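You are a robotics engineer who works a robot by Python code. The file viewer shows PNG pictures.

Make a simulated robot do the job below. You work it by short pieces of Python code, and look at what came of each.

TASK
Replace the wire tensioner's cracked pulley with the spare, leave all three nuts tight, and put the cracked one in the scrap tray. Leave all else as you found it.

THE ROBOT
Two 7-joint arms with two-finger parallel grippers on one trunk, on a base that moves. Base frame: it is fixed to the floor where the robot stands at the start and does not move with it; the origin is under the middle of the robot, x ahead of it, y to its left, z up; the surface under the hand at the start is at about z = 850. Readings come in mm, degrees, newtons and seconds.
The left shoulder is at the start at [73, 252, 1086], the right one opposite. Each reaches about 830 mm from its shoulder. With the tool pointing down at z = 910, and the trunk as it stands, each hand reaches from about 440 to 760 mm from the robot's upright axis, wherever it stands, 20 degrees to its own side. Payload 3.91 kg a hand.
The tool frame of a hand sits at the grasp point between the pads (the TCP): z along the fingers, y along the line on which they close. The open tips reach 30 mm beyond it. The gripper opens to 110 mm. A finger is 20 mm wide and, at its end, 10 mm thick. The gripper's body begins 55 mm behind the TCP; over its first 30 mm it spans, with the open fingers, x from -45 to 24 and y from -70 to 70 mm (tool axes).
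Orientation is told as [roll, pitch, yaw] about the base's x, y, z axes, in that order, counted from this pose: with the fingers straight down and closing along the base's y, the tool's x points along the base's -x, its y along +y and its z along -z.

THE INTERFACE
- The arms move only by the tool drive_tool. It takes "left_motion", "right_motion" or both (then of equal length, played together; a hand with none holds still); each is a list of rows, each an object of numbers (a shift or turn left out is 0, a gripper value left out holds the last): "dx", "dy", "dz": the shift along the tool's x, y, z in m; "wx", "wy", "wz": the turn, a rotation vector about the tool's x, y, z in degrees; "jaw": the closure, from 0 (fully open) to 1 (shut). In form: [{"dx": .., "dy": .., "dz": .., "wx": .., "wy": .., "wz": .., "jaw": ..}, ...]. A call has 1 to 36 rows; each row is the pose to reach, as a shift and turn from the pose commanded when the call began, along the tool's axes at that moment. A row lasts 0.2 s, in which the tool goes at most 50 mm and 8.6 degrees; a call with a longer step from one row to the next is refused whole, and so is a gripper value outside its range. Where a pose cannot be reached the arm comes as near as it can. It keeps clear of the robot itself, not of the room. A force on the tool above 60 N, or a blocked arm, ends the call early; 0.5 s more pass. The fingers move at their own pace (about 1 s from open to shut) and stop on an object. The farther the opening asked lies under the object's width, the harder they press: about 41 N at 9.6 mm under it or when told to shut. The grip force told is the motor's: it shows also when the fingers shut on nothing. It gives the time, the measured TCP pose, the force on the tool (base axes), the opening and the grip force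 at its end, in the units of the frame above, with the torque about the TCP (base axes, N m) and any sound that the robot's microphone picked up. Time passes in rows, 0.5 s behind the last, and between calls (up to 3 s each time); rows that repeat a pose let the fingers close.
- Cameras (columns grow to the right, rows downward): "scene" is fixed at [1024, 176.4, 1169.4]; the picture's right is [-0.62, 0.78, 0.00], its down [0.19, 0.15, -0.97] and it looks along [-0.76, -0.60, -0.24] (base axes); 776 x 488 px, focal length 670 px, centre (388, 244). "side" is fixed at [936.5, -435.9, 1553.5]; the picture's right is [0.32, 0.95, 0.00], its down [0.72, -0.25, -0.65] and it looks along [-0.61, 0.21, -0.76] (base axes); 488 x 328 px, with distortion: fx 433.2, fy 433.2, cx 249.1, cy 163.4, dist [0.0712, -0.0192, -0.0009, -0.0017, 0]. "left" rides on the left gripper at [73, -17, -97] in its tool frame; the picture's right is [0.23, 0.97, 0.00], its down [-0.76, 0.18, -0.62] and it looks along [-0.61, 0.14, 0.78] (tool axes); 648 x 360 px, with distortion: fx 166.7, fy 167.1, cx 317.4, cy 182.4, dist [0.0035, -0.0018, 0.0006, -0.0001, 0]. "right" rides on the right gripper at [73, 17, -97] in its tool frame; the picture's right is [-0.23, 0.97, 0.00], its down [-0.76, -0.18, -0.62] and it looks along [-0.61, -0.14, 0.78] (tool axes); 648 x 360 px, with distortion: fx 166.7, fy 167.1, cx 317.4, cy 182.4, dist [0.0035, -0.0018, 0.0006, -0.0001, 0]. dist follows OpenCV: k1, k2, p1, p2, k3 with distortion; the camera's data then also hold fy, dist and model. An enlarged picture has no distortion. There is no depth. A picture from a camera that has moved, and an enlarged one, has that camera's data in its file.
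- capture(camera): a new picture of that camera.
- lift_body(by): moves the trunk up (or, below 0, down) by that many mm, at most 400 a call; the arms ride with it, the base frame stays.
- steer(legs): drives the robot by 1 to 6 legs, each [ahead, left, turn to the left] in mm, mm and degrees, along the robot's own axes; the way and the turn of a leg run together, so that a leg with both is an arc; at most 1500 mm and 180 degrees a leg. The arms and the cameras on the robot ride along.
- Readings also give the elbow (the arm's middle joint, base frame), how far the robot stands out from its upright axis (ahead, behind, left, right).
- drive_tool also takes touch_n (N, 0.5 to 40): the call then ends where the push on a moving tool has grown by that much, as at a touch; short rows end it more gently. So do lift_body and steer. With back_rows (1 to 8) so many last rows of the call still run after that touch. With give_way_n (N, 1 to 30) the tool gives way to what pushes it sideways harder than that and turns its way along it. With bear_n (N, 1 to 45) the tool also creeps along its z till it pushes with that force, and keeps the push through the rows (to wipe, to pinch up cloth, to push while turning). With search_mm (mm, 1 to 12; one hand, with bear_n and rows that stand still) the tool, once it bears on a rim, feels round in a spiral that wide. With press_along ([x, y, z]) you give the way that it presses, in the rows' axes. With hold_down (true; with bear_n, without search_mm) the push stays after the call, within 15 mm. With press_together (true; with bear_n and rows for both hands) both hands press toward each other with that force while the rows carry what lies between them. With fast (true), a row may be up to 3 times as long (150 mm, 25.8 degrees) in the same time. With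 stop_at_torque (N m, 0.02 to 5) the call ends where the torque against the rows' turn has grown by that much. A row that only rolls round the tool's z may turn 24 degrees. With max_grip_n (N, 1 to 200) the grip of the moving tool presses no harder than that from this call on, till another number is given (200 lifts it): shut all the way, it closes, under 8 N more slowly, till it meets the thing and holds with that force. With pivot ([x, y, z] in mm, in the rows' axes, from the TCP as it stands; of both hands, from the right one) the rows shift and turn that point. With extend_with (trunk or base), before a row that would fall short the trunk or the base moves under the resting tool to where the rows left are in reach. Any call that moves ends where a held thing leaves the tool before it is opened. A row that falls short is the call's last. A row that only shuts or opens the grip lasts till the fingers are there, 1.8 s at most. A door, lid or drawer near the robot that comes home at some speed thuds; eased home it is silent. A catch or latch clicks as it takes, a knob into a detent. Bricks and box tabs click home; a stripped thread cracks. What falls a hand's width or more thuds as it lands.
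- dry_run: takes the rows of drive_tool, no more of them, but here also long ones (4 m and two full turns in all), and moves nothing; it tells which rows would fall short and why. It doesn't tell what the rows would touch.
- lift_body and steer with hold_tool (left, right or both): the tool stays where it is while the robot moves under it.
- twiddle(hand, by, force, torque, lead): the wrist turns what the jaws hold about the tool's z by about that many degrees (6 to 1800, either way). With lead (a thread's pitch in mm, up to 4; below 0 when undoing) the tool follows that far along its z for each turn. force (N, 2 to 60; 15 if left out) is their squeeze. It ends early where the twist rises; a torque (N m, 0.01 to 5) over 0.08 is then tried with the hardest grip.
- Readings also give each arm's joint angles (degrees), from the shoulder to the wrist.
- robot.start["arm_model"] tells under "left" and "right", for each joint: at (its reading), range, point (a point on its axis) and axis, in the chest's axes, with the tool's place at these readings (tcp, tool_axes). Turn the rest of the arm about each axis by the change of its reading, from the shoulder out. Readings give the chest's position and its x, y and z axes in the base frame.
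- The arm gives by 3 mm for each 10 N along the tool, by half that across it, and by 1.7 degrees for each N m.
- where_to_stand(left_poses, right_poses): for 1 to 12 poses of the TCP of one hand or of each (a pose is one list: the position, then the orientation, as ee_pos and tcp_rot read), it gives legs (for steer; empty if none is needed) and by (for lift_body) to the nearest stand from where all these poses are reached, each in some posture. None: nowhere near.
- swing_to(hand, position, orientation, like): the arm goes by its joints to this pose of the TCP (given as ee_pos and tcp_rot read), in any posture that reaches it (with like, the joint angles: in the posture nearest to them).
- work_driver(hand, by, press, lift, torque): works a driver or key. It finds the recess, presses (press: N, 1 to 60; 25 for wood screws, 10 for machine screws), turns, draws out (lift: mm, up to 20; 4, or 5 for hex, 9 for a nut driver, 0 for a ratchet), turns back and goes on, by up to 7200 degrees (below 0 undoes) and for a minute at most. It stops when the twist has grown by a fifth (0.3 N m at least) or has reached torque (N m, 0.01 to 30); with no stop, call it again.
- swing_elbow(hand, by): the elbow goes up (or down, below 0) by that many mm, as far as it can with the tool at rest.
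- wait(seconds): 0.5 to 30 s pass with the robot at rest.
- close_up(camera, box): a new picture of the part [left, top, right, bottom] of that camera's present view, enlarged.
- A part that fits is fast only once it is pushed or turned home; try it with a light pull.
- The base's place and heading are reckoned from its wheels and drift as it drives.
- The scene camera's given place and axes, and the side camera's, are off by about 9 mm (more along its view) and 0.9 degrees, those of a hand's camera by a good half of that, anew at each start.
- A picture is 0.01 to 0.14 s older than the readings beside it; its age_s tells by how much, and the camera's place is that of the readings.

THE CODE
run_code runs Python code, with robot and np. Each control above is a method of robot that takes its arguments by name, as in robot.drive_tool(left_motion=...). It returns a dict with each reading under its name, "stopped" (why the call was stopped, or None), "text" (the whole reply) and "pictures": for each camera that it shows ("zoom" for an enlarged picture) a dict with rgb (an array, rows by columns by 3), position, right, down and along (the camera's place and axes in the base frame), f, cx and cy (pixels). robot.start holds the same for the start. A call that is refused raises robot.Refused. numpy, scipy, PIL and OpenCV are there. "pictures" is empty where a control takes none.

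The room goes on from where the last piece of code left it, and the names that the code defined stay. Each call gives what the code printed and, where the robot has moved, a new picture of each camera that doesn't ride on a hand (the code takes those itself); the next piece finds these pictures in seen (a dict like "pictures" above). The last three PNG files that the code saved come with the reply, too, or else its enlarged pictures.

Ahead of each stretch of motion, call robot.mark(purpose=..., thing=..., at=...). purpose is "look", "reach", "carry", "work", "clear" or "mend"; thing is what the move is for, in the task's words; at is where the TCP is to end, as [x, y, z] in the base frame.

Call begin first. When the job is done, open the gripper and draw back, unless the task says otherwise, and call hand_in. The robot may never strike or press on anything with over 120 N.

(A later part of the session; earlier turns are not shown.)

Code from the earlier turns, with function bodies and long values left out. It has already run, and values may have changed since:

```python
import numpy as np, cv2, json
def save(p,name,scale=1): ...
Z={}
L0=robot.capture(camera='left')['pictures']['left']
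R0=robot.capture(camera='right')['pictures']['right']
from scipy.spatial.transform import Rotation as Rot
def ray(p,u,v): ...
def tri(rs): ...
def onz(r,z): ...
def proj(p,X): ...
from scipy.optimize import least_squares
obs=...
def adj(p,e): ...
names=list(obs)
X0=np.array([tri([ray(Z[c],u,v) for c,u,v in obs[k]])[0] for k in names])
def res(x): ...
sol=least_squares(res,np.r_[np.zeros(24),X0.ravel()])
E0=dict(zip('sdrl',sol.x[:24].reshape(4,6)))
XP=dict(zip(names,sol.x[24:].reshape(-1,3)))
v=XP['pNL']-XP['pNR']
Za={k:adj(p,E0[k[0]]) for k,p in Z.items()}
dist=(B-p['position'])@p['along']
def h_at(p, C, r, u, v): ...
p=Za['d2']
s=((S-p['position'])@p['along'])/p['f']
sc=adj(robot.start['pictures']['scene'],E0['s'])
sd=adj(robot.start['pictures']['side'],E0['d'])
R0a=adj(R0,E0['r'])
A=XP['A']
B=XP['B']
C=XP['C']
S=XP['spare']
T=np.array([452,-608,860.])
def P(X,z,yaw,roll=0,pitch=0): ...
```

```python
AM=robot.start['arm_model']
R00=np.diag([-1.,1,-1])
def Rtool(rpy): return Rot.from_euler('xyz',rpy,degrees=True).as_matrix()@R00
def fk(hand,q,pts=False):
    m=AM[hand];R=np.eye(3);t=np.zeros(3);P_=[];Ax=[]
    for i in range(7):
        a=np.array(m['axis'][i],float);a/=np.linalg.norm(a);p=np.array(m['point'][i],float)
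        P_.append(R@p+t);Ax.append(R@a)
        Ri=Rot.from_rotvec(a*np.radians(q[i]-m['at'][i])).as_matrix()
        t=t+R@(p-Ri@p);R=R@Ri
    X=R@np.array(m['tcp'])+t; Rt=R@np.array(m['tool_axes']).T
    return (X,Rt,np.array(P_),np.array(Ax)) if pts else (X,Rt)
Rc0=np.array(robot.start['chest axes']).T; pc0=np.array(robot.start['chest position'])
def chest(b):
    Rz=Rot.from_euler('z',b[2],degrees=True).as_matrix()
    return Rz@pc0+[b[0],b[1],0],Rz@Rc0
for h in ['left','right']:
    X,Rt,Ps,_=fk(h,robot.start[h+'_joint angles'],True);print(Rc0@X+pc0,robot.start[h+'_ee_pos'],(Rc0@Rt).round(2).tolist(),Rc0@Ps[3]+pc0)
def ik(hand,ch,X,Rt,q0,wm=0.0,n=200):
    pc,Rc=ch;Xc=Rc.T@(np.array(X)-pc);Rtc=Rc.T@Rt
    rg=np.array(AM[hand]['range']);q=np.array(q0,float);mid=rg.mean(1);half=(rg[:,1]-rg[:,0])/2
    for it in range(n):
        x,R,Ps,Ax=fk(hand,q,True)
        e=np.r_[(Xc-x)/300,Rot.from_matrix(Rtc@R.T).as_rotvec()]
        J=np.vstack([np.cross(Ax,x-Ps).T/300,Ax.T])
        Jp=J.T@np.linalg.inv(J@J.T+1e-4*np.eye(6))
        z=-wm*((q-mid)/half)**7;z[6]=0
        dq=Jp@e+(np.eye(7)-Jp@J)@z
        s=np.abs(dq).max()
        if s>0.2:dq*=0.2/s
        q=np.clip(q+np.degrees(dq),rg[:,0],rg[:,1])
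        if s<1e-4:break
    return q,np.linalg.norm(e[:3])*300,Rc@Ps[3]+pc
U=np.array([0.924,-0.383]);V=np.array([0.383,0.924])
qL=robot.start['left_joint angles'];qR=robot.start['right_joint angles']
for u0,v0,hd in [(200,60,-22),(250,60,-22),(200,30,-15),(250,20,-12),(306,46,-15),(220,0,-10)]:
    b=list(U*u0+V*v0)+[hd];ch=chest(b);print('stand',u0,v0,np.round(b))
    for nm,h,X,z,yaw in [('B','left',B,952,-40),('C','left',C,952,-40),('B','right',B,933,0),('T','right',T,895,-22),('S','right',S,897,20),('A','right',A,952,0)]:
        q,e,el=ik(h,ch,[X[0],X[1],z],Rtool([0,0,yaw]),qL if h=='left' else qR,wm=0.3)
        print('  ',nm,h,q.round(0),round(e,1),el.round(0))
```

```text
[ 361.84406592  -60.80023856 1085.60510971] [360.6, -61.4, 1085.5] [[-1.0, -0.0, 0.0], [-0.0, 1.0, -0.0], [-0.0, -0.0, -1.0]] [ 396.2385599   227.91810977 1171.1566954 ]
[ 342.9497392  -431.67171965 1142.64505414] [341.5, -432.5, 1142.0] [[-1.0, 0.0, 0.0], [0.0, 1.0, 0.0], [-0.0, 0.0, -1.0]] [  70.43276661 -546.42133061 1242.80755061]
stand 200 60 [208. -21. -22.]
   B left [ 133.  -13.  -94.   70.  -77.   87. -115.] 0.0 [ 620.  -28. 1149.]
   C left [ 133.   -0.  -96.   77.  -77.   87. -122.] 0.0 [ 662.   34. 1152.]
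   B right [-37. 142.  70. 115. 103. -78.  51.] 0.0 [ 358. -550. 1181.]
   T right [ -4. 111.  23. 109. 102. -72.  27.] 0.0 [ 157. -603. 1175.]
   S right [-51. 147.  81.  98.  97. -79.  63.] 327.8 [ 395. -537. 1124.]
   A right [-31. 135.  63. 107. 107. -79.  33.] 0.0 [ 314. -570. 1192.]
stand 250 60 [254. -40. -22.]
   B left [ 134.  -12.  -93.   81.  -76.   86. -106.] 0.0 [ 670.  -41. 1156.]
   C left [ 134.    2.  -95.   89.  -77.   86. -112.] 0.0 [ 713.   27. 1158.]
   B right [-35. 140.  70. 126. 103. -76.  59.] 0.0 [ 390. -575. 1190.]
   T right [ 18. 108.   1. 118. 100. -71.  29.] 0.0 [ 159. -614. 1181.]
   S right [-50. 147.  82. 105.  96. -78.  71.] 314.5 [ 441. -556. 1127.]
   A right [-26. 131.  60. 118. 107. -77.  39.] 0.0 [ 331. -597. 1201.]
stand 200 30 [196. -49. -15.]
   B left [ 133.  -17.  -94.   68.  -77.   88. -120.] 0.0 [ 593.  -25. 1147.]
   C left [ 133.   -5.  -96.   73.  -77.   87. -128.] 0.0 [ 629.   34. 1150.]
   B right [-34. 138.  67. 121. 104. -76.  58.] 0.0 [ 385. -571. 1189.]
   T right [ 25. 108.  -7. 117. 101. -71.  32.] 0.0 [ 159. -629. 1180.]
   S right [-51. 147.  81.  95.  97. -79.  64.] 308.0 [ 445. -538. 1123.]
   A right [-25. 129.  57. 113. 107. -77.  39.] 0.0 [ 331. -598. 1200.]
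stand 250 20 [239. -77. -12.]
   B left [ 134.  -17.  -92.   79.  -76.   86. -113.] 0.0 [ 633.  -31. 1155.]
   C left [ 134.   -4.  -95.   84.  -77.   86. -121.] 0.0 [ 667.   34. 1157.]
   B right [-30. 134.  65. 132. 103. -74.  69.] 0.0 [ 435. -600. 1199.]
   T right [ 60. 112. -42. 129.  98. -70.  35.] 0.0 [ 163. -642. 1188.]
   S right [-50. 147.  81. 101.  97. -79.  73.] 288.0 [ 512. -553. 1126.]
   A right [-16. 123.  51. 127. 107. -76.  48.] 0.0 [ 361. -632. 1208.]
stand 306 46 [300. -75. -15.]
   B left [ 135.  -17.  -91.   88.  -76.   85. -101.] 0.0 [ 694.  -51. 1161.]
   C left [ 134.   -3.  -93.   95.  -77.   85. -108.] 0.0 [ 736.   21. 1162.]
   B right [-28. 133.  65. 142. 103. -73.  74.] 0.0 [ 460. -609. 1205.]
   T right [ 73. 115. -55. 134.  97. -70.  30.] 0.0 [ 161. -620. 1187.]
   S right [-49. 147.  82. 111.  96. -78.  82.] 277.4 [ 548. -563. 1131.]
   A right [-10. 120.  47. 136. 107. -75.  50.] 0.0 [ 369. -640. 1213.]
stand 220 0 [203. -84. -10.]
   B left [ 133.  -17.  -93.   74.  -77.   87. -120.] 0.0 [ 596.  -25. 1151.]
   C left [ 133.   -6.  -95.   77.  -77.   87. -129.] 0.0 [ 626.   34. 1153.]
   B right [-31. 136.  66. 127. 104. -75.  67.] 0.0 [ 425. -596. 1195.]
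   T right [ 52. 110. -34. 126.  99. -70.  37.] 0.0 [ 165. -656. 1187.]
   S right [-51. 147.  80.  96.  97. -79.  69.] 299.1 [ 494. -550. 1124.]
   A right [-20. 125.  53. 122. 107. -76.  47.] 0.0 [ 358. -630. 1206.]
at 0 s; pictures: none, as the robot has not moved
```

```python
qRf=[133,0,-90,90,103,-87,50]
for u0,v0,hd in [(200,60,-22),(250,60,-22),(250,90,-22),(250,20,-12),(306,46,-15),(280,70,-20),(230,20,-5)]:
    b=list(U*u0+V*v0)+[hd];ch=chest(b);print('stand',u0,v0,np.round(b))
    for nm,h,X,z,yaw in [('B','left',B,952,-40),('B','right',B,933,0),('T','right',T,895,-22),('S','right',S,897,20),('A','right',A,952,0)]:
        q,e,el=ik(h,ch,[X[0],X[1],z],Rtool([0,0,yaw]),qL if h=='left' else qRf,wm=0.3)
        print('  ',nm,h,q.round(0),round(e,1),el.round(0))
```

```text
stand 200 60 [208. -21. -22.]
   B left [ 133.  -13.  -94.   70.  -77.   87. -115.] 0.0 [ 620.  -28. 1149.]
   B right [131.  40. -95. 115.  97. -88.  53.] 0.0 [ 362. -561. 1130.]
   T right [115.  80. -84. 109.  89. -91.  29.] 0.0 [ 143. -614. 1080.]
   S right [123. -19. -93.  64.  94. -88.  41.] 0.0 [ 516. -268. 1098.]
   A right [132.  49. -95. 107.  98. -91.  36.] 0.0 [ 317. -585. 1131.]
stand 250 60 [254. -40. -22.]
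   B left [ 134.  -12.  -93.   81.  -76.   86. -106.] 0.0 [ 670.  -41. 1156.]
   B right [131.  42. -94. 126.  98. -88.  61.] 0.0 [ 396. -587. 1131.]
   T right [104.  88. -73. 118.  90. -91.  31.] 0.0 [ 144. -625. 1082.]
   S right [124. -18. -93.  75.  95. -86.  51.] 0.0 [ 562. -294. 1103.]
   A right [132.  54. -94. 118.  99. -92.  42.] 0.0 [ 337. -615. 1128.]
stand 250 90 [265. -13. -22.]
   B left [ 133.  -17.  -93.   74.  -77.   87. -108.] 0.0 [ 661.  -38. 1151.]
   B right [131.  48. -94. 128.  97. -89.  57.] 0.0 [ 379. -575. 1126.]
   T right [ 98.  90. -67. 115.  90. -90.  25.] 0.0 [ 144. -594. 1085.]
   S right [125. -13. -94.  83.  95. -85.  53.] 0.0 [ 572. -299. 1109.]
   A right [132.  58. -93. 118.  98. -93.  38.] 0.0 [ 324. -595. 1123.]
stand 250 20 [239. -77. -12.]
   B left [ 134.  -17.  -92.   79.  -76.   86. -113.] 0.0 [ 633.  -31. 1155.]
   B right [131.  49. -93. 132.  98. -89.  71.] 0.0 [ 444. -614. 1126.]
   T right [ 69. 108. -48. 129.  96. -74.  35.] 0.0 [ 156. -647. 1164.]
   S right [125. -13. -94.  76.  95. -86.  56.] 0.0 [ 591. -306. 1106.]
   A right [132.  63. -92. 127.  99. -93.  52.] 0.0 [ 371. -652. 1119.]
stand 306 46 [300. -75. -15.]
   B left [ 135.  -17.  -91.   88.  -76.   85. -101.] 0.0 [ 694.  -51. 1161.]
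   B right [131.  50. -92. 142.  99. -88.  77.] 0.0 [ 471. -625. 1128.]
   T right [ 75. 115. -57. 134.  96. -71.  30.] 0.0 [ 159. -621. 1180.]
   S right [126. -13. -94.  88.  95. -85.  66.] 0.0 [ 640. -318. 1111.]
   A right [131.  67. -90. 136. 100. -94.  54.] 0.0 [ 382. -661. 1115.]
stand 280 70 [286. -43. -20.]
   B left [ 134.  -16.  -92.   82.  -76.   86. -103.] 0.0 [ 686.  -47. 1157.]
   B right [131.  48. -93. 134.  98. -88.  66.] 0.0 [ 417. -601. 1128.]
   T right [ 73. 100. -47. 124.  94. -82.  28.] 0.0 [ 146. -612. 1127.]
   S right [126. -14. -94.  85.  95. -85.  59.] 0.0 [ 602. -309. 1110.]
   A right [132.  61. -92. 126.  99. -93.  46.] 0.0 [ 347. -627. 1121.]
stand 230 20 [220. -70.  -5.]
   B left [ 133.  -23.  -92.   66.  -77.   88. -123.] 33.5 [ 589.   -7. 1149.]
   B right [130.  59. -92. 135.  97. -91.  71.] 0.0 [ 441. -613. 1116.]
   T right [ 79. 117. -62. 128.  98. -71.  31.] 0.0 [ 159. -627. 1180.]
   S right [125.  -3. -95.  82.  95. -85.  59.] 0.0 [ 605. -310. 1110.]
   A right [129.  73. -88. 129.  98. -96.  51.] 0.0 [ 367. -646. 1105.]
at 0 s; pictures: none, as the robot has not moved
```

```python
def zoom(cam,c,w):
    W,H={'left':(648,360),'right':(648,360),'scene':(776,488),'side':(488,328)}[cam]
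    h=w*H/W
    x0=min(max(c[0]-w/2,0),W-w);y0=min(max(c[1]-h/2,0),H-h)
    return robot.close_up(camera=cam,box=[float(x0),float(y0),float(x0+w),float(y0+h)])['pictures']['zoom']
F={}
F['la']=zoom('left',(212,165),150);F['lb']=zoom('left',(385,198),150)
save(F['la'],'a.png',2);save(F['lb'],'b.png',2)
F['sl']=zoom('scene',(630,130),220);save(F['sl'],'c.png',1.5)
for k in F: print(k,{kk:vv for kk,vv in F[k].items() if kk in('f','cx','cy')})
```

```text
la {'f': 720.1, 'cx': 778.6, 'cy': 254.7}
lb {'f': 720.1, 'cx': 32.3, 'cy': 112.6}
sl {'f': 2363.8, 'cx': -465.3, 'cy': 646.0}
at 0 s; pictures: a.png, b.png, c.png
```

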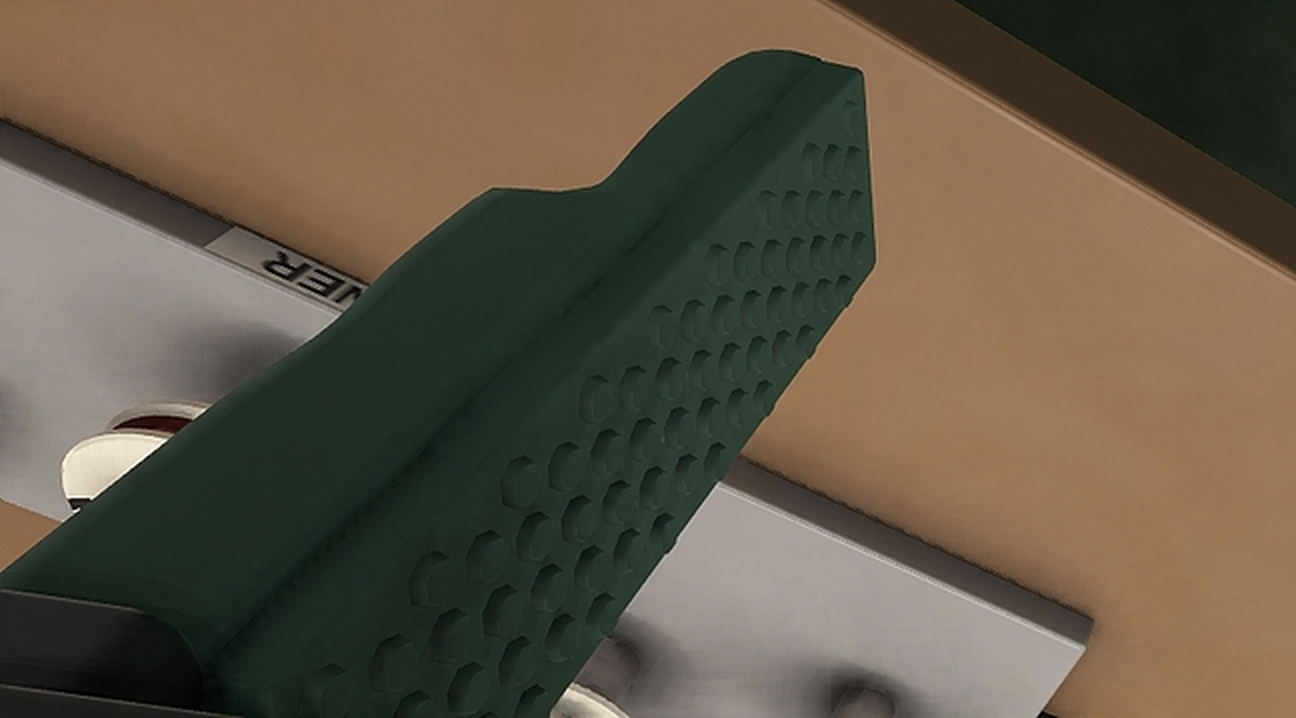

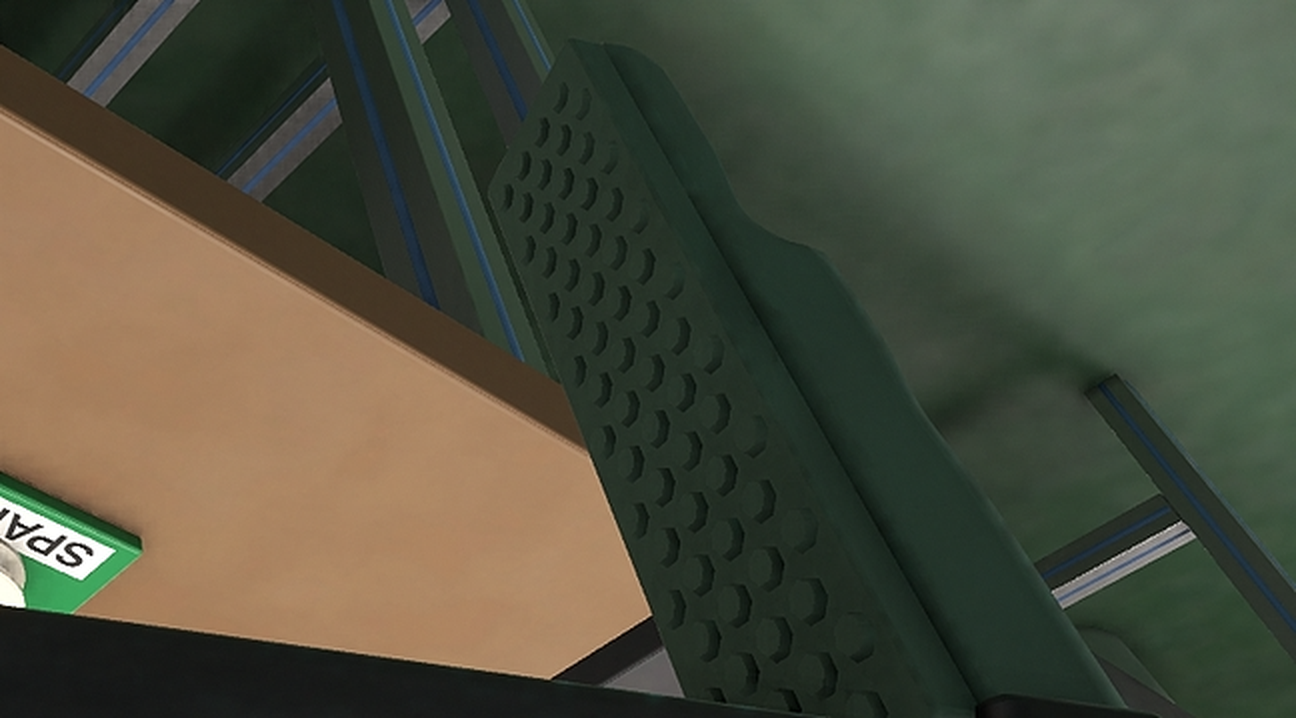

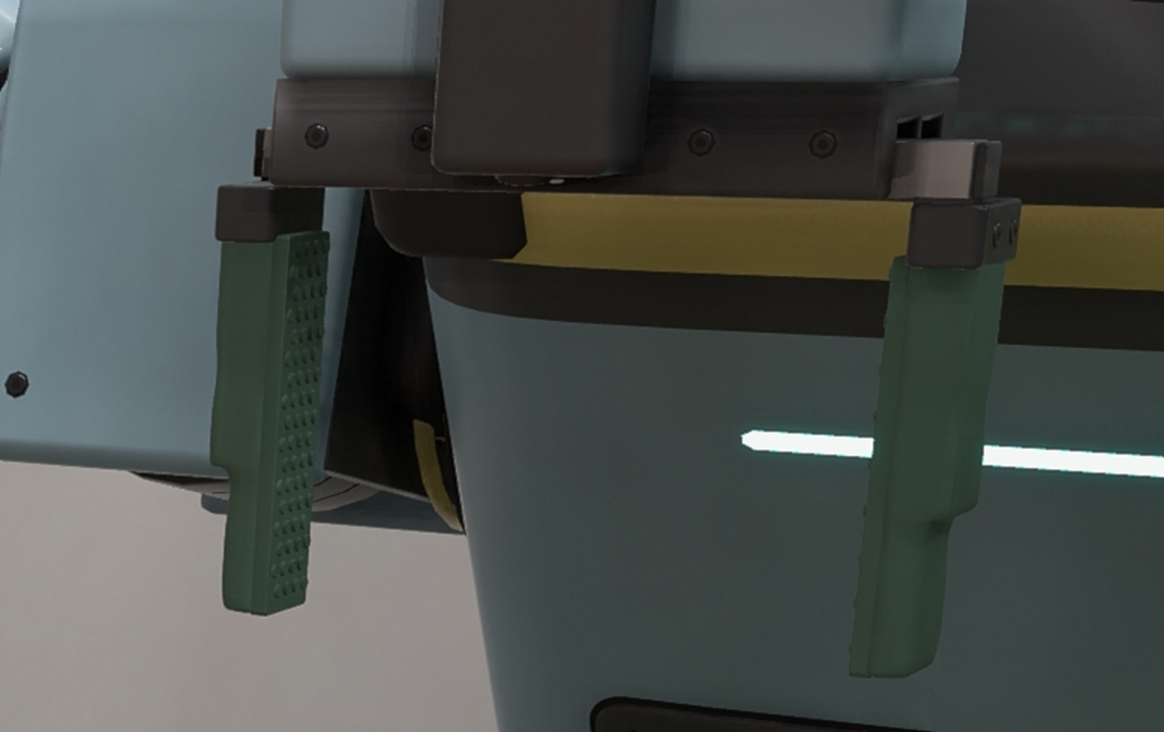

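```python
F['ra']=zoom('right',(245,200),150);F['rb']=zoom('right',(420,172),150)
save(F['ra'],'a.png',2);save(F['rb'],'b.png',2)
def toolpose(r,h): return np.array(r[h+'_ee_pos'],float),Rtool(r[h+'_tcp_rot'])
for h,k in [('left','la'),('right','ra')]:
    X,R=toolpose(robot.start,h);p=F[k]
    print(h,R.T@(p['position']-X),R.T@p['right'],R.T@p['down'],R.T@p['along'])
    for kk,y in [(k,-55),(k[0]+'b',55)]:
        print(kk,[(2*proj(F[kk],X+R@[x,y,30])).round(0) for x in (10,-10)],[(2*proj(adj(F[kk],E0[k[0]]),X+R@[x,y,30])).round(0) for x in (10,-10)])
print(robot.capture(camera='left')['text'])
```

```text
left [ 74.1        -16.4298052  -97.52882395] [2.27100000e-01 9.73900087e-01 7.99776666e-04] [-0.7619      0.17808707 -0.62269013] [-0.6066      0.14083476  0.78234699]
la [array([995., 105.]), array([997., 289.])] [array([916.,  62.]), array([924., 259.])]
lb [array([598.,  52.]), array([517., 202.])] [array([576.,  28.]), array([493., 184.])]
right [ 73.75753058  17.74432803 -99.29806396] [-0.22529954  0.97429254  0.00209369] [-0.76149796 -0.17468398 -0.62417772] [-0.60768358 -0.1422011   0.7813148 ]
ra [array([733.,  22.]), array([813., 171.])] [array([751.,  46.]), array([830., 194.])]
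rb [array([308.,  35.]), array([307., 219.])] [array([329.,  54.]), array([327., 236.])]
taken
at 0 s; pictures: a.png, b.png
```

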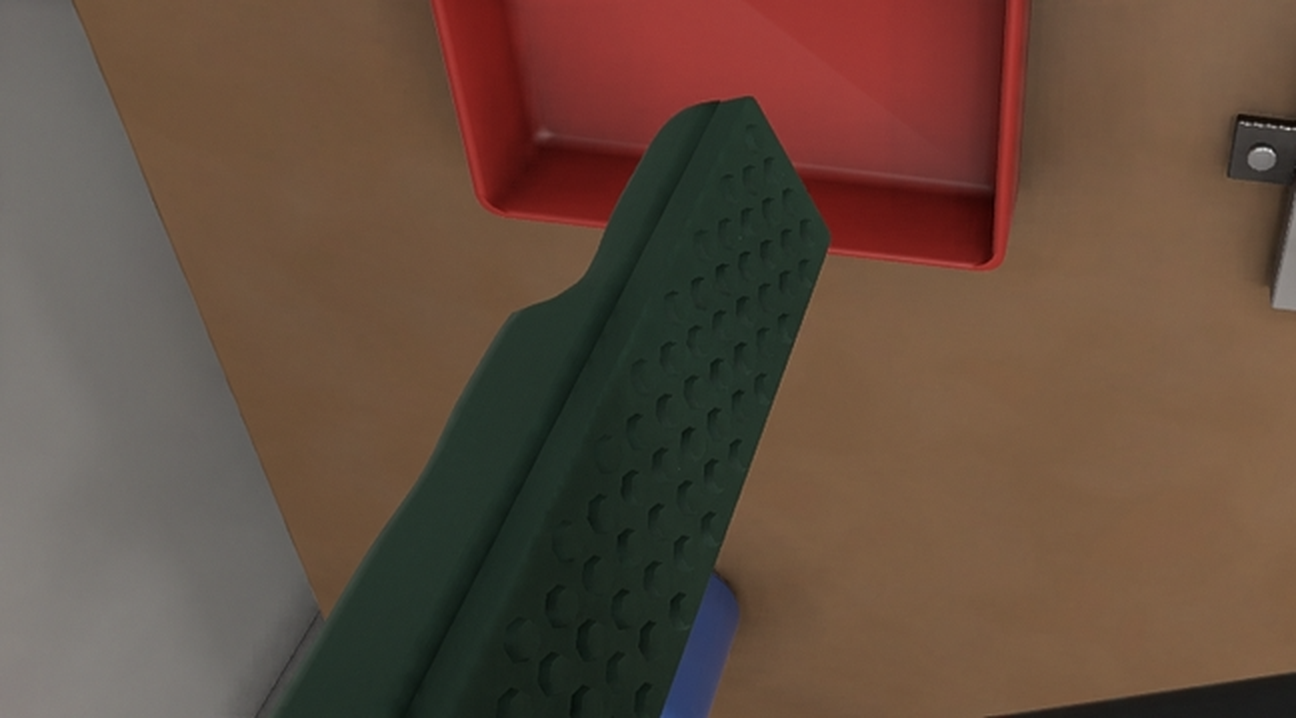

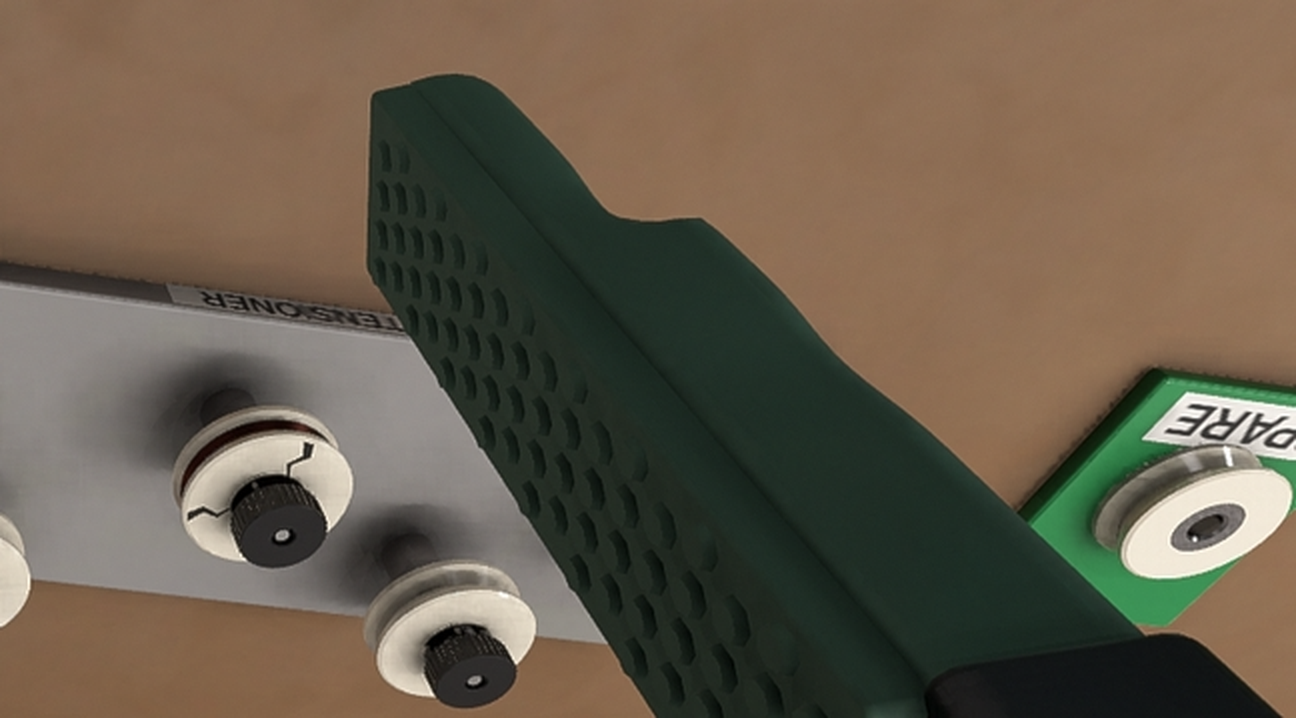

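```python
L0a=adj(L0,E0['l'])
def uv(X): return np.array([X[:2]@U,X[:2]@V,X[2]]).round(0)
print('left foot',uv(onz(ray(L0a,683/2,250/2),0)),uv(onz(ray(L0a,716/2,276/2),0)),uv(onz(ray(R0a,838/2,190/2),0)))
print('right foot',uv(onz(ray(L0a,375/2,20/2),0)),uv(onz(ray(R0a,535/2,135/2),0)))
print('wall',uv(onz(ray(sd,160,62),0)),uv(onz(ray(sd,122,171),0)),uv(onz(ray(R0a,470/2,5),0)),uv(onz(ray(R0a,483/2,130/2),0)))
print('own wheel',onz(ray(L0a,775/2,22/2),60).round(0),onz(ray(L0a,722/2,22/2),100).round(0))
print('knee',tri([ray(sd,323,160),ray(sc,640,475)]))
print('chest low',tri([ray(sd,233,72),ray(sc,630,315)]))
a=zoom('side',(280,130),200);save(a,'a.png',2)
```

```text
left foot [535. 438.   0.] [536. 603.   0.] [529. 442.   0.]
right foot [ 550. -557.    0.] [ 537. -561.    0.]
wall [-1019.  -709.     0.] [-202. -718.    0.] [ 294. -719.   -0.] [ 549. -716.    0.]
own wheel [ 78. 224.  60.] [114.  96. 100.]
knee (array([313.55033698, -32.89704597, 718.8151063 ]), [3.9, 3.9])
chest low (array([ -10.68834668, -166.80212436,  787.1911996 ]), [3.4, 3.4])
at 0 s; pictures: a.png
```

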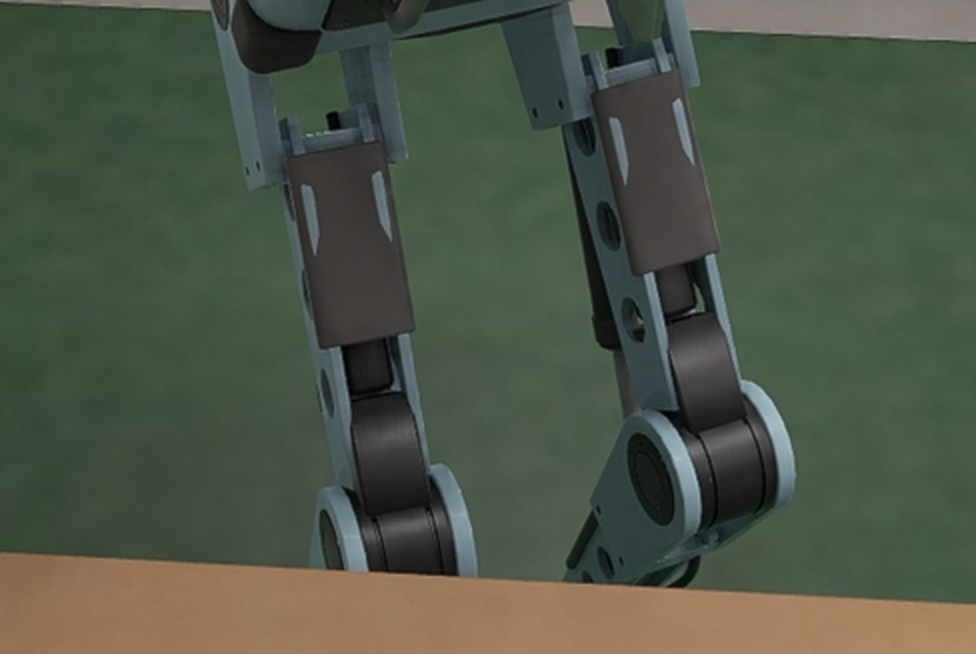

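```python
def rel(b,p):
    Rz=Rot.from_euler('z',-b[2],degrees=True).as_matrix()
    X=Rz@(np.array(p[:3])-[b[0],b[1],0]); return [float(x) for x in X]+[p[3],p[4],float(p[5]-b[2])]
for u0,v0,hd in [(200,60,-22),(235,65,-22),(260,65,-22),(260,90,-22),(290,70,-22),(260,40,-15),(306,46,-15)]:
    b=list(U*u0+V*v0)+[hd]; out=[]
    for nm,h,p in [('B','left',P(B,952,-40)),('C','left',P(C,952,-40)),('B','right',P(B,933,0)),('T','right',P(T,895,-22)),('S','right',P(S,897,10)),('S+','right',P(S,960,10)),('A','right',P(A,952,0))]:
        o=robot.where_to_stand(**{h+'_poses':[rel(b,p)]}); out.append((nm,h[0],o['legs'],o['by']))
    print(u0,v0,hd,[o for o in out if o[2] or o[3] or o[2] is None])
```

```text
200 60 -22 [('B', 'l', [[75.0, 0.0, 0.0]], 0.0), ('C', 'l', [[0.0, -75.0, 0.0]], 0.0), ('S', 'r', [[0.0, 0.0, 15.0]], 0.0), ('S+', 'r', [[0.0, 0.0, 15.0]], 0.0)]
235 65 -22 [('B', 'l', [[0.0, -75.0, 0.0]], 0.0), ('S', 'r', [[0.0, 0.0, 15.0]], 0.0), ('S+', 'r', [[0.0, 75.0, 0.0]], 100.0)]
260 65 -22 [('B', 'l', [[75.0, 0.0, 0.0]], 0.0), ('B', 'r', [], -100.0), ('S', 'r', [[0.0, 75.0, 0.0]], 100.0), ('S+', 'r', [[75.0, 0.0, 0.0]], 100.0)]
260 90 -22 [('B', 'l', [[0.0, -75.0, 0.0]], 0.0), ('S', 'r', [[0.0, 0.0, 15.0]], 0.0), ('S+', 'r', [[-75.0, 75.0, 0.0]], 0.0)]
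290 70 -22 [('B', 'r', [], -100.0), ('S', 'r', [[-75.0, 75.0, 0.0]], 0.0), ('S+', 'r', [[75.0, 0.0, 0.0]], 100.0)]
260 40 -15 [('B', 'l', [[0.0, -75.0, 0.0]], 0.0), ('S', 'r', [[0.0, 0.0, 15.0]], 0.0), ('S+', 'r', [[75.0, 0.0, 0.0]], 100.0)]
306 46 -15 [('B', 'l', [[0.0, -75.0, 0.0]], 0.0), ('S', 'r', [[-75.0, 75.0, 0.0]], 0.0), ('S+', 'r', [], 100.0)]
at 0 s; pictures: scene, side
```

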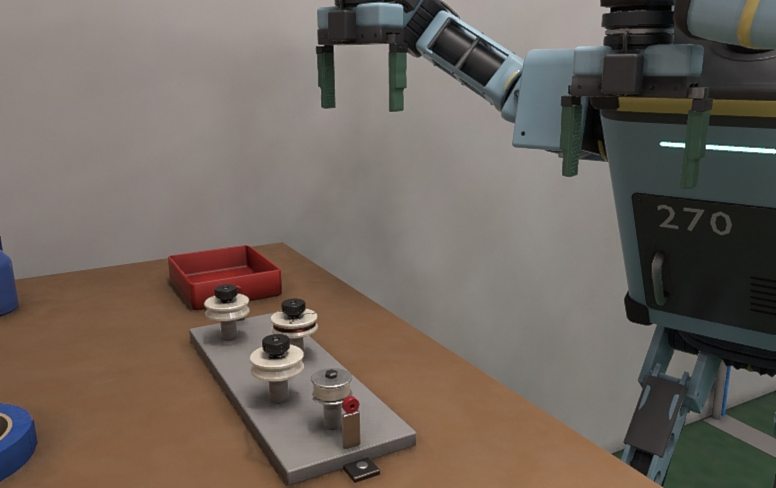

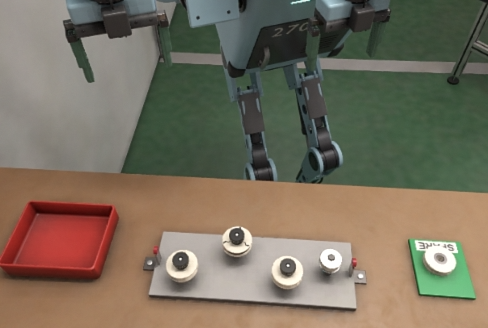

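```python
def row_to(X0,R0_,X,R,jaw=None):
    d=R0_.T@(np.array(X,float)-X0)/1000; w=np.degrees(Rot.from_matrix(R0_.T@R).as_rotvec())
    r=dict(dx=float(d[0]),dy=float(d[1]),dz=float(d[2]),wx=float(w[0]),wy=float(w[1]),wz=float(w[2]))
    if jaw is not None: r['jaw']=float(jaw)
    return r
for u0,v0,hd in [(235,65,-22),(200,0,-22)]:
    b=list(U*u0+V*v0)+[hd]
    for h,p in [('left',P(B,952,-40)),('right',P(S,897,10))]:
        pr=rel(b,p);X0_,R0_=toolpose(robot.start,h)
        o=robot.dry_run(**{h+'_motion':[row_to(X0_,R0_,pr[:3],Rtool(pr[3:]))]}); print(u0,v0,h,np.round(pr),o['text'])
```

```text
235 65 left [ 418. -158.  952.    0.    0.  -18.] every row is in reach
235 65 right [411. 183. 897.   0.   0.  32.] right hand would fall short: row 1 (row 1: the arm would meet the other arm; short by 369.0 mm and 18.0 degrees; no clear posture reaches the last pose from here; it does with the base -71.0 mm ahead and 71.0 to the left; it does with the tool turned by [25.0, 16.0, 0.0] degrees about the base axes; with extend_with the robot looks for a place from which the rows are in reach)
200 0 left [453. -93. 952.   0.   0. -18.] every row is in reach
200 0 right [447. 247. 897.   0.   0.  32.] right hand would fall short: row 1 (row 1: the arm would meet the other arm; short by 434.0 mm and 19.0 degrees; no clear posture reaches the last pose from here; it does with the base 0.0 mm ahead and 100.0 to the left; with extend_with the robot looks for a place from which the rows are in reach)
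at 0 s; pictures: scene, side
```

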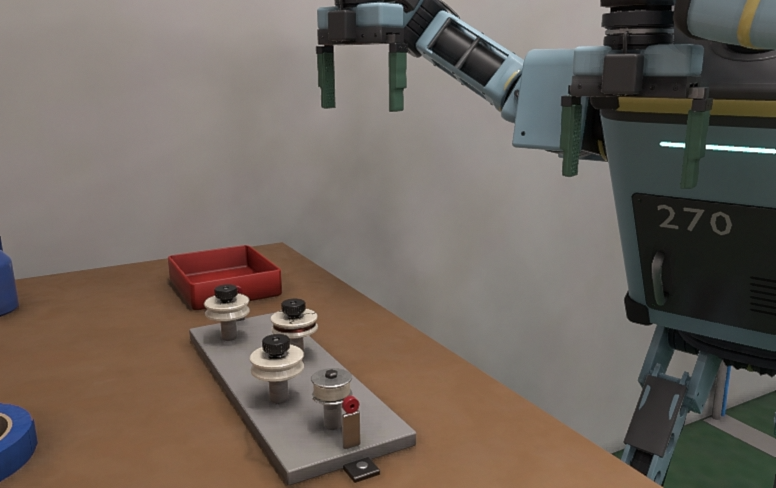

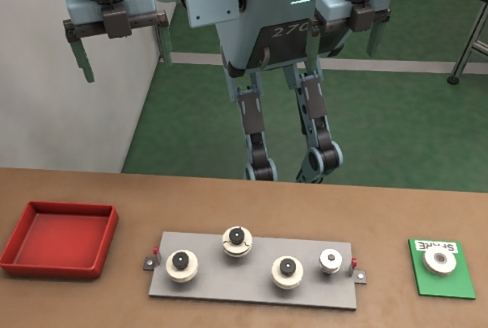

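```python
XL0,RL0=toolpose(robot.start,'left');XR0,RR0=toolpose(robot.start,'right')
for x,y,z in [(411,-183,897),(411,-183,980),(411,-220,897),(411,-250,897),(440,-200,897),(380,-200,897),(418,-190,952),(470,-250,952)]:
    o=robot.dry_run(left_motion=[row_to(XL0,RL0,[x,y,z],Rtool([0,0,-30]))]); print(x,y,z,o['text'])
b=list(U*235+V*65)+[-22]
# the whole right-hand way with the left hand parked
def pr(X,z,yaw): 
    p=rel(b,P(X,z,yaw)); return p[:3],Rtool(p[3:])
park=([380,480,1060],Rtool([0,0,0]))
rr=[row_to(XR0,RR0,*pr(*a)) for a in [(T,1100,-22),(B,1020,-10),(B,933,-10),(B,1000,-10),(T,1000,-22),(T,895,-22),(T,1010,-22),(B,1010,-10),(S,1000,10),(S,897,10)]]
ll=[row_to(XL0,RL0,*park)]*len(rr)
print(robot.dry_run(left_motion=ll,right_motion=rr)['text'])
```

```text
411 -183 897 left hand would fall short: row 1 (row 1: the arm would meet the robot's body; short by 24.0 mm and 3.0 degrees; no clear posture reaches the last pose from here; it does with the base -71.0 mm ahead and -71.0 to the left; it does with the tool turned by [-13.0, 7.0, 0.0] degrees about the base axes; with extend_with the robot looks for a place from which the rows are in reach)
411 -183 980 left hand would fall short: row 1 (row 1: the arm would meet the robot's body; short by 43.0 mm and 7.0 degrees; no clear posture reaches the last pose from here; it does with the base -71.0 mm ahead and -71.0 to the left; it does with the tool turned by [-13.0, 7.0, 0.0] degrees about the base axes; with extend_with the robot looks for a place from which the rows are in reach)
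411 -220 897 left hand would fall short: row 1 (row 1: the arm would meet the robot's body; short by 94.0 mm and 11.0 degrees; no clear posture reaches the last pose from here; it does with the base -71.0 mm ahead and -71.0 to the left; it does with the tool turned by [-14.0, -4.0, 0.0] degrees about the base axes; with extend_with the robot looks for a place from which the rows are in reach)
411 -250 897 left hand would fall short: row 1 (row 1: the arm would meet the robot's body; short by 135.0 mm and 15.0 degrees; no clear posture reaches the last pose from here; it does with the base 0.0 mm ahead and -100.0 to the left; it does with the tool turned by [-26.0, 15.0, 0.0] degrees about the base axes; with extend_with the robot looks for a place from which the rows are in reach)
440 -200 897 left hand would fall short: row 1 (row 1: the arm would meet the robot's body; short by 62.0 mm and 7.0 degrees; no clear posture reaches the last pose from here; it does with the base -71.0 mm ahead and -71.0 to the left; it does with the tool turned by [-13.0, 7.0, 0.0] degrees about the base axes; with extend_with the robot looks for a place from which the rows are in reach)
380 -200 897 left hand would fall short: row 1 (row 1: the arm would meet the robot's body; short by 59.0 mm and 7.0 degrees; no clear posture reaches the last pose from here; it does with the base -71.0 mm ahead and -71.0 to the left; it does with the tool turned by [-13.0, 7.0, 0.0] degrees about the base axes; with extend_with the robot looks for a place from which the rows are in reach)
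418 -190 952 left hand would fall short: row 1 (row 1: the arm would meet the robot's body; short by 49.0 mm and 7.0 degrees; no clear posture reaches the last pose from here; it does with the base -71.0 mm ahead and -71.0 to the left; it does with the tool turned by [-13.0, 7.0, 0.0] degrees about the base axes; with extend_with the robot looks for a place from which the rows are in reach)
470 -250 952 left hand would fall short: row 1 (row 1: the arm would meet the robot's body; short by 138.0 mm and 16.0 degrees; no clear posture reaches the last pose from here; it does with the base 0.0 mm ahead and -100.0 to the left; it does with the tool turned by [-29.0, -8.0, 0.0] degrees about the base axes; with extend_with the robot looks for a place from which the rows are in reach)
right hand would fall short: row 9, 10 (row 9: joint 2 at its end (1 is at the shoulder); short by 292.0 mm and 17.0 degrees; no clear posture reaches the last pose from here; it does with the base -71.0 mm ahead and 71.0 to the left; it does with the tool turned by [25.0, 16.0, 0.0] degrees about the base axes; with extend_with the robot looks for a place from which the rows are in reach)
at 0 s; pictures: scene, side
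```

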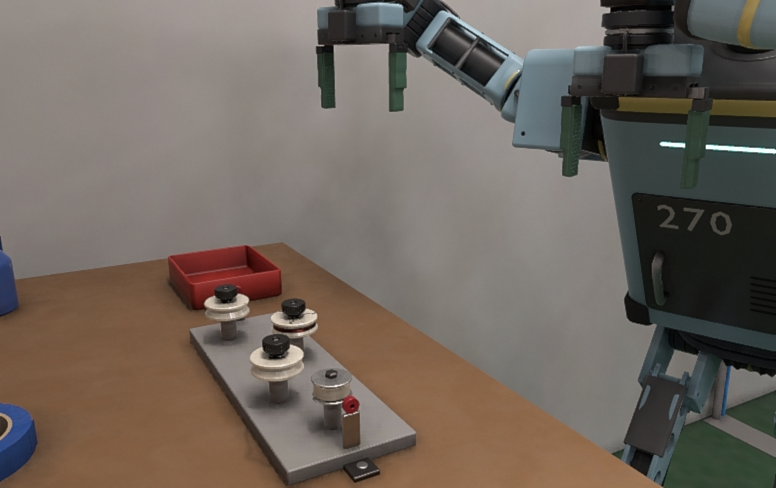

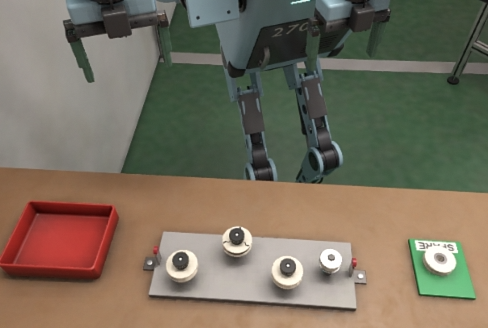

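```python
from scipy.spatial.transform import Slerp
last=robot.start
def show(r,hs=('left','right')):
    print('t',r.get('t'),'stopped',r.get('stopped'))
    for h in hs:
        print(h,r[h+'_ee_pos'],r[h+'_tcp_rot'],'F',r[h+'_contact_force'],'M',r[h+'_moment'],'gap',r[h+'_finger_gap'],'grip',r[h+'_grip_force'],'q',r[h+'_joint angles'])
def jaw(gap): return float(np.clip(1-gap/110,0,1))
def smooth_path(pts,rad):
    pts=[np.array(p,float) for p in pts];out=[pts[0]]
    for i in range(1,len(pts)-1):
        a,b,c=pts[i-1],pts[i],pts[i+1];la=np.linalg.norm(b-a);lc=np.linalg.norm(c-b)
        rr=rad[i-1] if hasattr(rad,'__len__') else rad
        p0=b+(a-b)*min(rr/la,0.5 if i>1 else 1);p1=b+(c-b)*min(rr/lc,0.5 if i<len(pts)-2 else 1)
        for t in np.linspace(0,1,15): out.append((1-t)**2*p0+2*t*(1-t)*b+t*t*p1)
    out.append(pts[-1]);out=np.array(out)
    s=np.r_[0,np.cumsum(np.linalg.norm(np.diff(out,axis=0),axis=1)+1e-9)]
    return out,s
def plan(h,pts,R=None,gap=None,n=None,v=38,rad=40,start=None,rwin=(0,1),gwin=(0,1),g0=None):
    X0_,R0_=start if start is not None else toolpose(last,h)
    if R is None:R=R0_
    path,s=smooth_path([X0_]+list(pts),rad);L=s[-1]
    ang=np.degrees(Rot.from_matrix(R0_.T@R).magnitude())
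    if n is None:n=max(2,int(np.ceil(max(L*1.5/v,ang*1.5/7.5/(rwin[1]-rwin[0])))))
    sl=Slerp([0,1],Rot.from_matrix([R0_,R]));rows=[]
    if g0 is None:g0=last[h+'_finger_gap']
    for i in range(1,n+1):
        t=i/n;f=3*t*t-2*t**3
        X=np.array([np.interp(f*L,s,path[:,k]) for k in range(3)])
        fr=np.clip((f-rwin[0])/(rwin[1]-rwin[0]),0,1);fg=np.clip((f-gwin[0])/(gwin[1]-gwin[0]),0,1)
        rows.append(row_to(X0_,R0_,X,sl(fr).as_matrix(),None if gap is None else jaw(g0+(gap-g0)*fg)))
    return rows
def drive(**k):
    global last
    last=robot.drive_tool(**k);show(last,[h for h in('left','right') if h+'_motion' in k]);return last
robot.mark(purpose='reach',thing='wire tensioner',at=[333,-593,1142])
last=robot.steer(legs=[[189,-29,-22]]);print(last['text'])
```

```text
t: 1.9
left_ee_pos: [492.0, -253.3, 1084.5]
left_tcp_rot: [-0.1, 0.0, -21.5]
left_contact_force: [-0.5, 0.2, 0.7]
left_moment: [-0.01, 0.04, 0.0]
left_finger_gap: 110.1
left_grip_force: 0.1
left_joint angles: [133.8, 0.6, -69.2, 98.1, -73.4, 108.2, -77.4]
left_elbow: [633.2, 1.3, 1171.1]
right_ee_pos: [340.1, -591.7, 1142.6]
right_tcp_rot: [0.0, -0.1, -21.5]
right_contact_force: [-0.5, 1.0, -0.1]
right_moment: [0.0, 0.04, 0.0]
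right_finger_gap: 110.0
right_grip_force: 0.1
right_joint angles: [42.7, 116.3, 15.5, 112.3, 125.5, -103.6, 27.6]
right_elbow: [41.9, -597.8, 1240.9]
trunk travel left (down, up): [-350.0, 164.0]
robot x, y, heading: [176.2, -63.4, -21.6]
stands out: [461.0, 306.0, 315.0, 626.0]
chest position: [232.0, -84.7, 1095.8]
chest axes: [[0.7996, -0.3146, -0.5116], [0.3663, 0.9305, 0.0003], [0.476, -0.1877, 0.8592]]
at 2 s; pictures: scene, side
```

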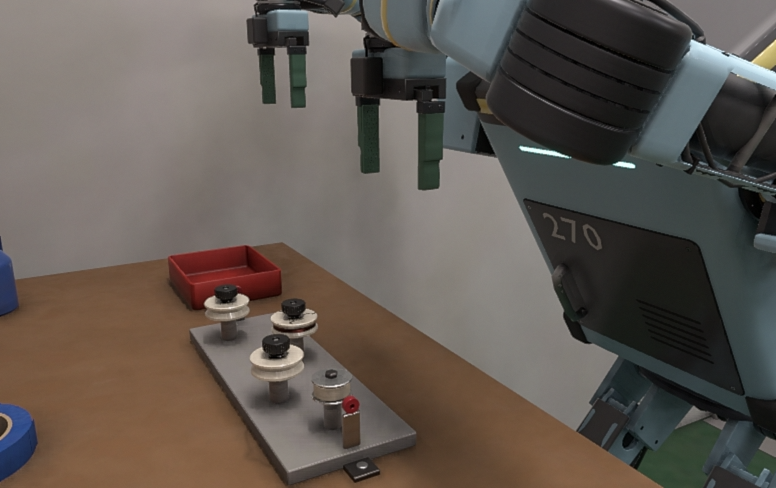

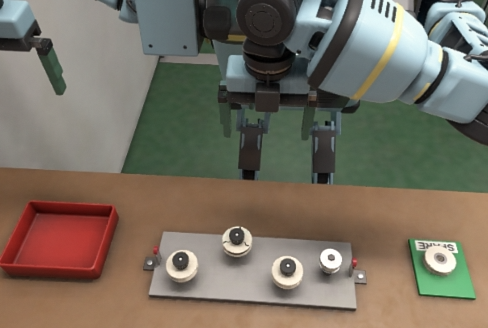

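```python
snap={0:robot.start,1:last}
L1=robot.capture(camera='left')['pictures']['left']; R1=robot.capture(camera='right')['pictures']['right']
L1a=adj(L1,E0['l']);R1a=adj(R1,E0['r'])
for k in XP: print(k,proj(L1a,XP[k]).round(0),proj(R1a,XP[k]).round(0))
save(L1,'a.png',2);save(R1,'b.png',2)
Z['s2']=zoom('scene',(345,120),240);save(Z['s2'],'c.png',1.5)
```

```text
A [226. 178.] [445. 160.]
B [275. 165.] [499. 130.]
C [315. 194.] [534. 144.]
pNR [206. 115.] [411. 118.]
pFR [214. 168.] [405. 163.]
pNL [377. 155.] [593.  79.]
pFL [355. 195.] [553. 136.]
boltR [205. 141.] [401. 142.]
boltL [369. 177.] [575. 108.]
spare [431. 181.] [681.  75.]
lab1 [427. 159.] [671.  52.]
lab2 [454. 166.] [720.  42.]
lab3 [448. 173.] [707.  55.]
lab4 [422. 167.] [660.  65.]
hex [351. 188.] [577. 123.]
at 2 s; pictures: a.png, b.png, c.png
```

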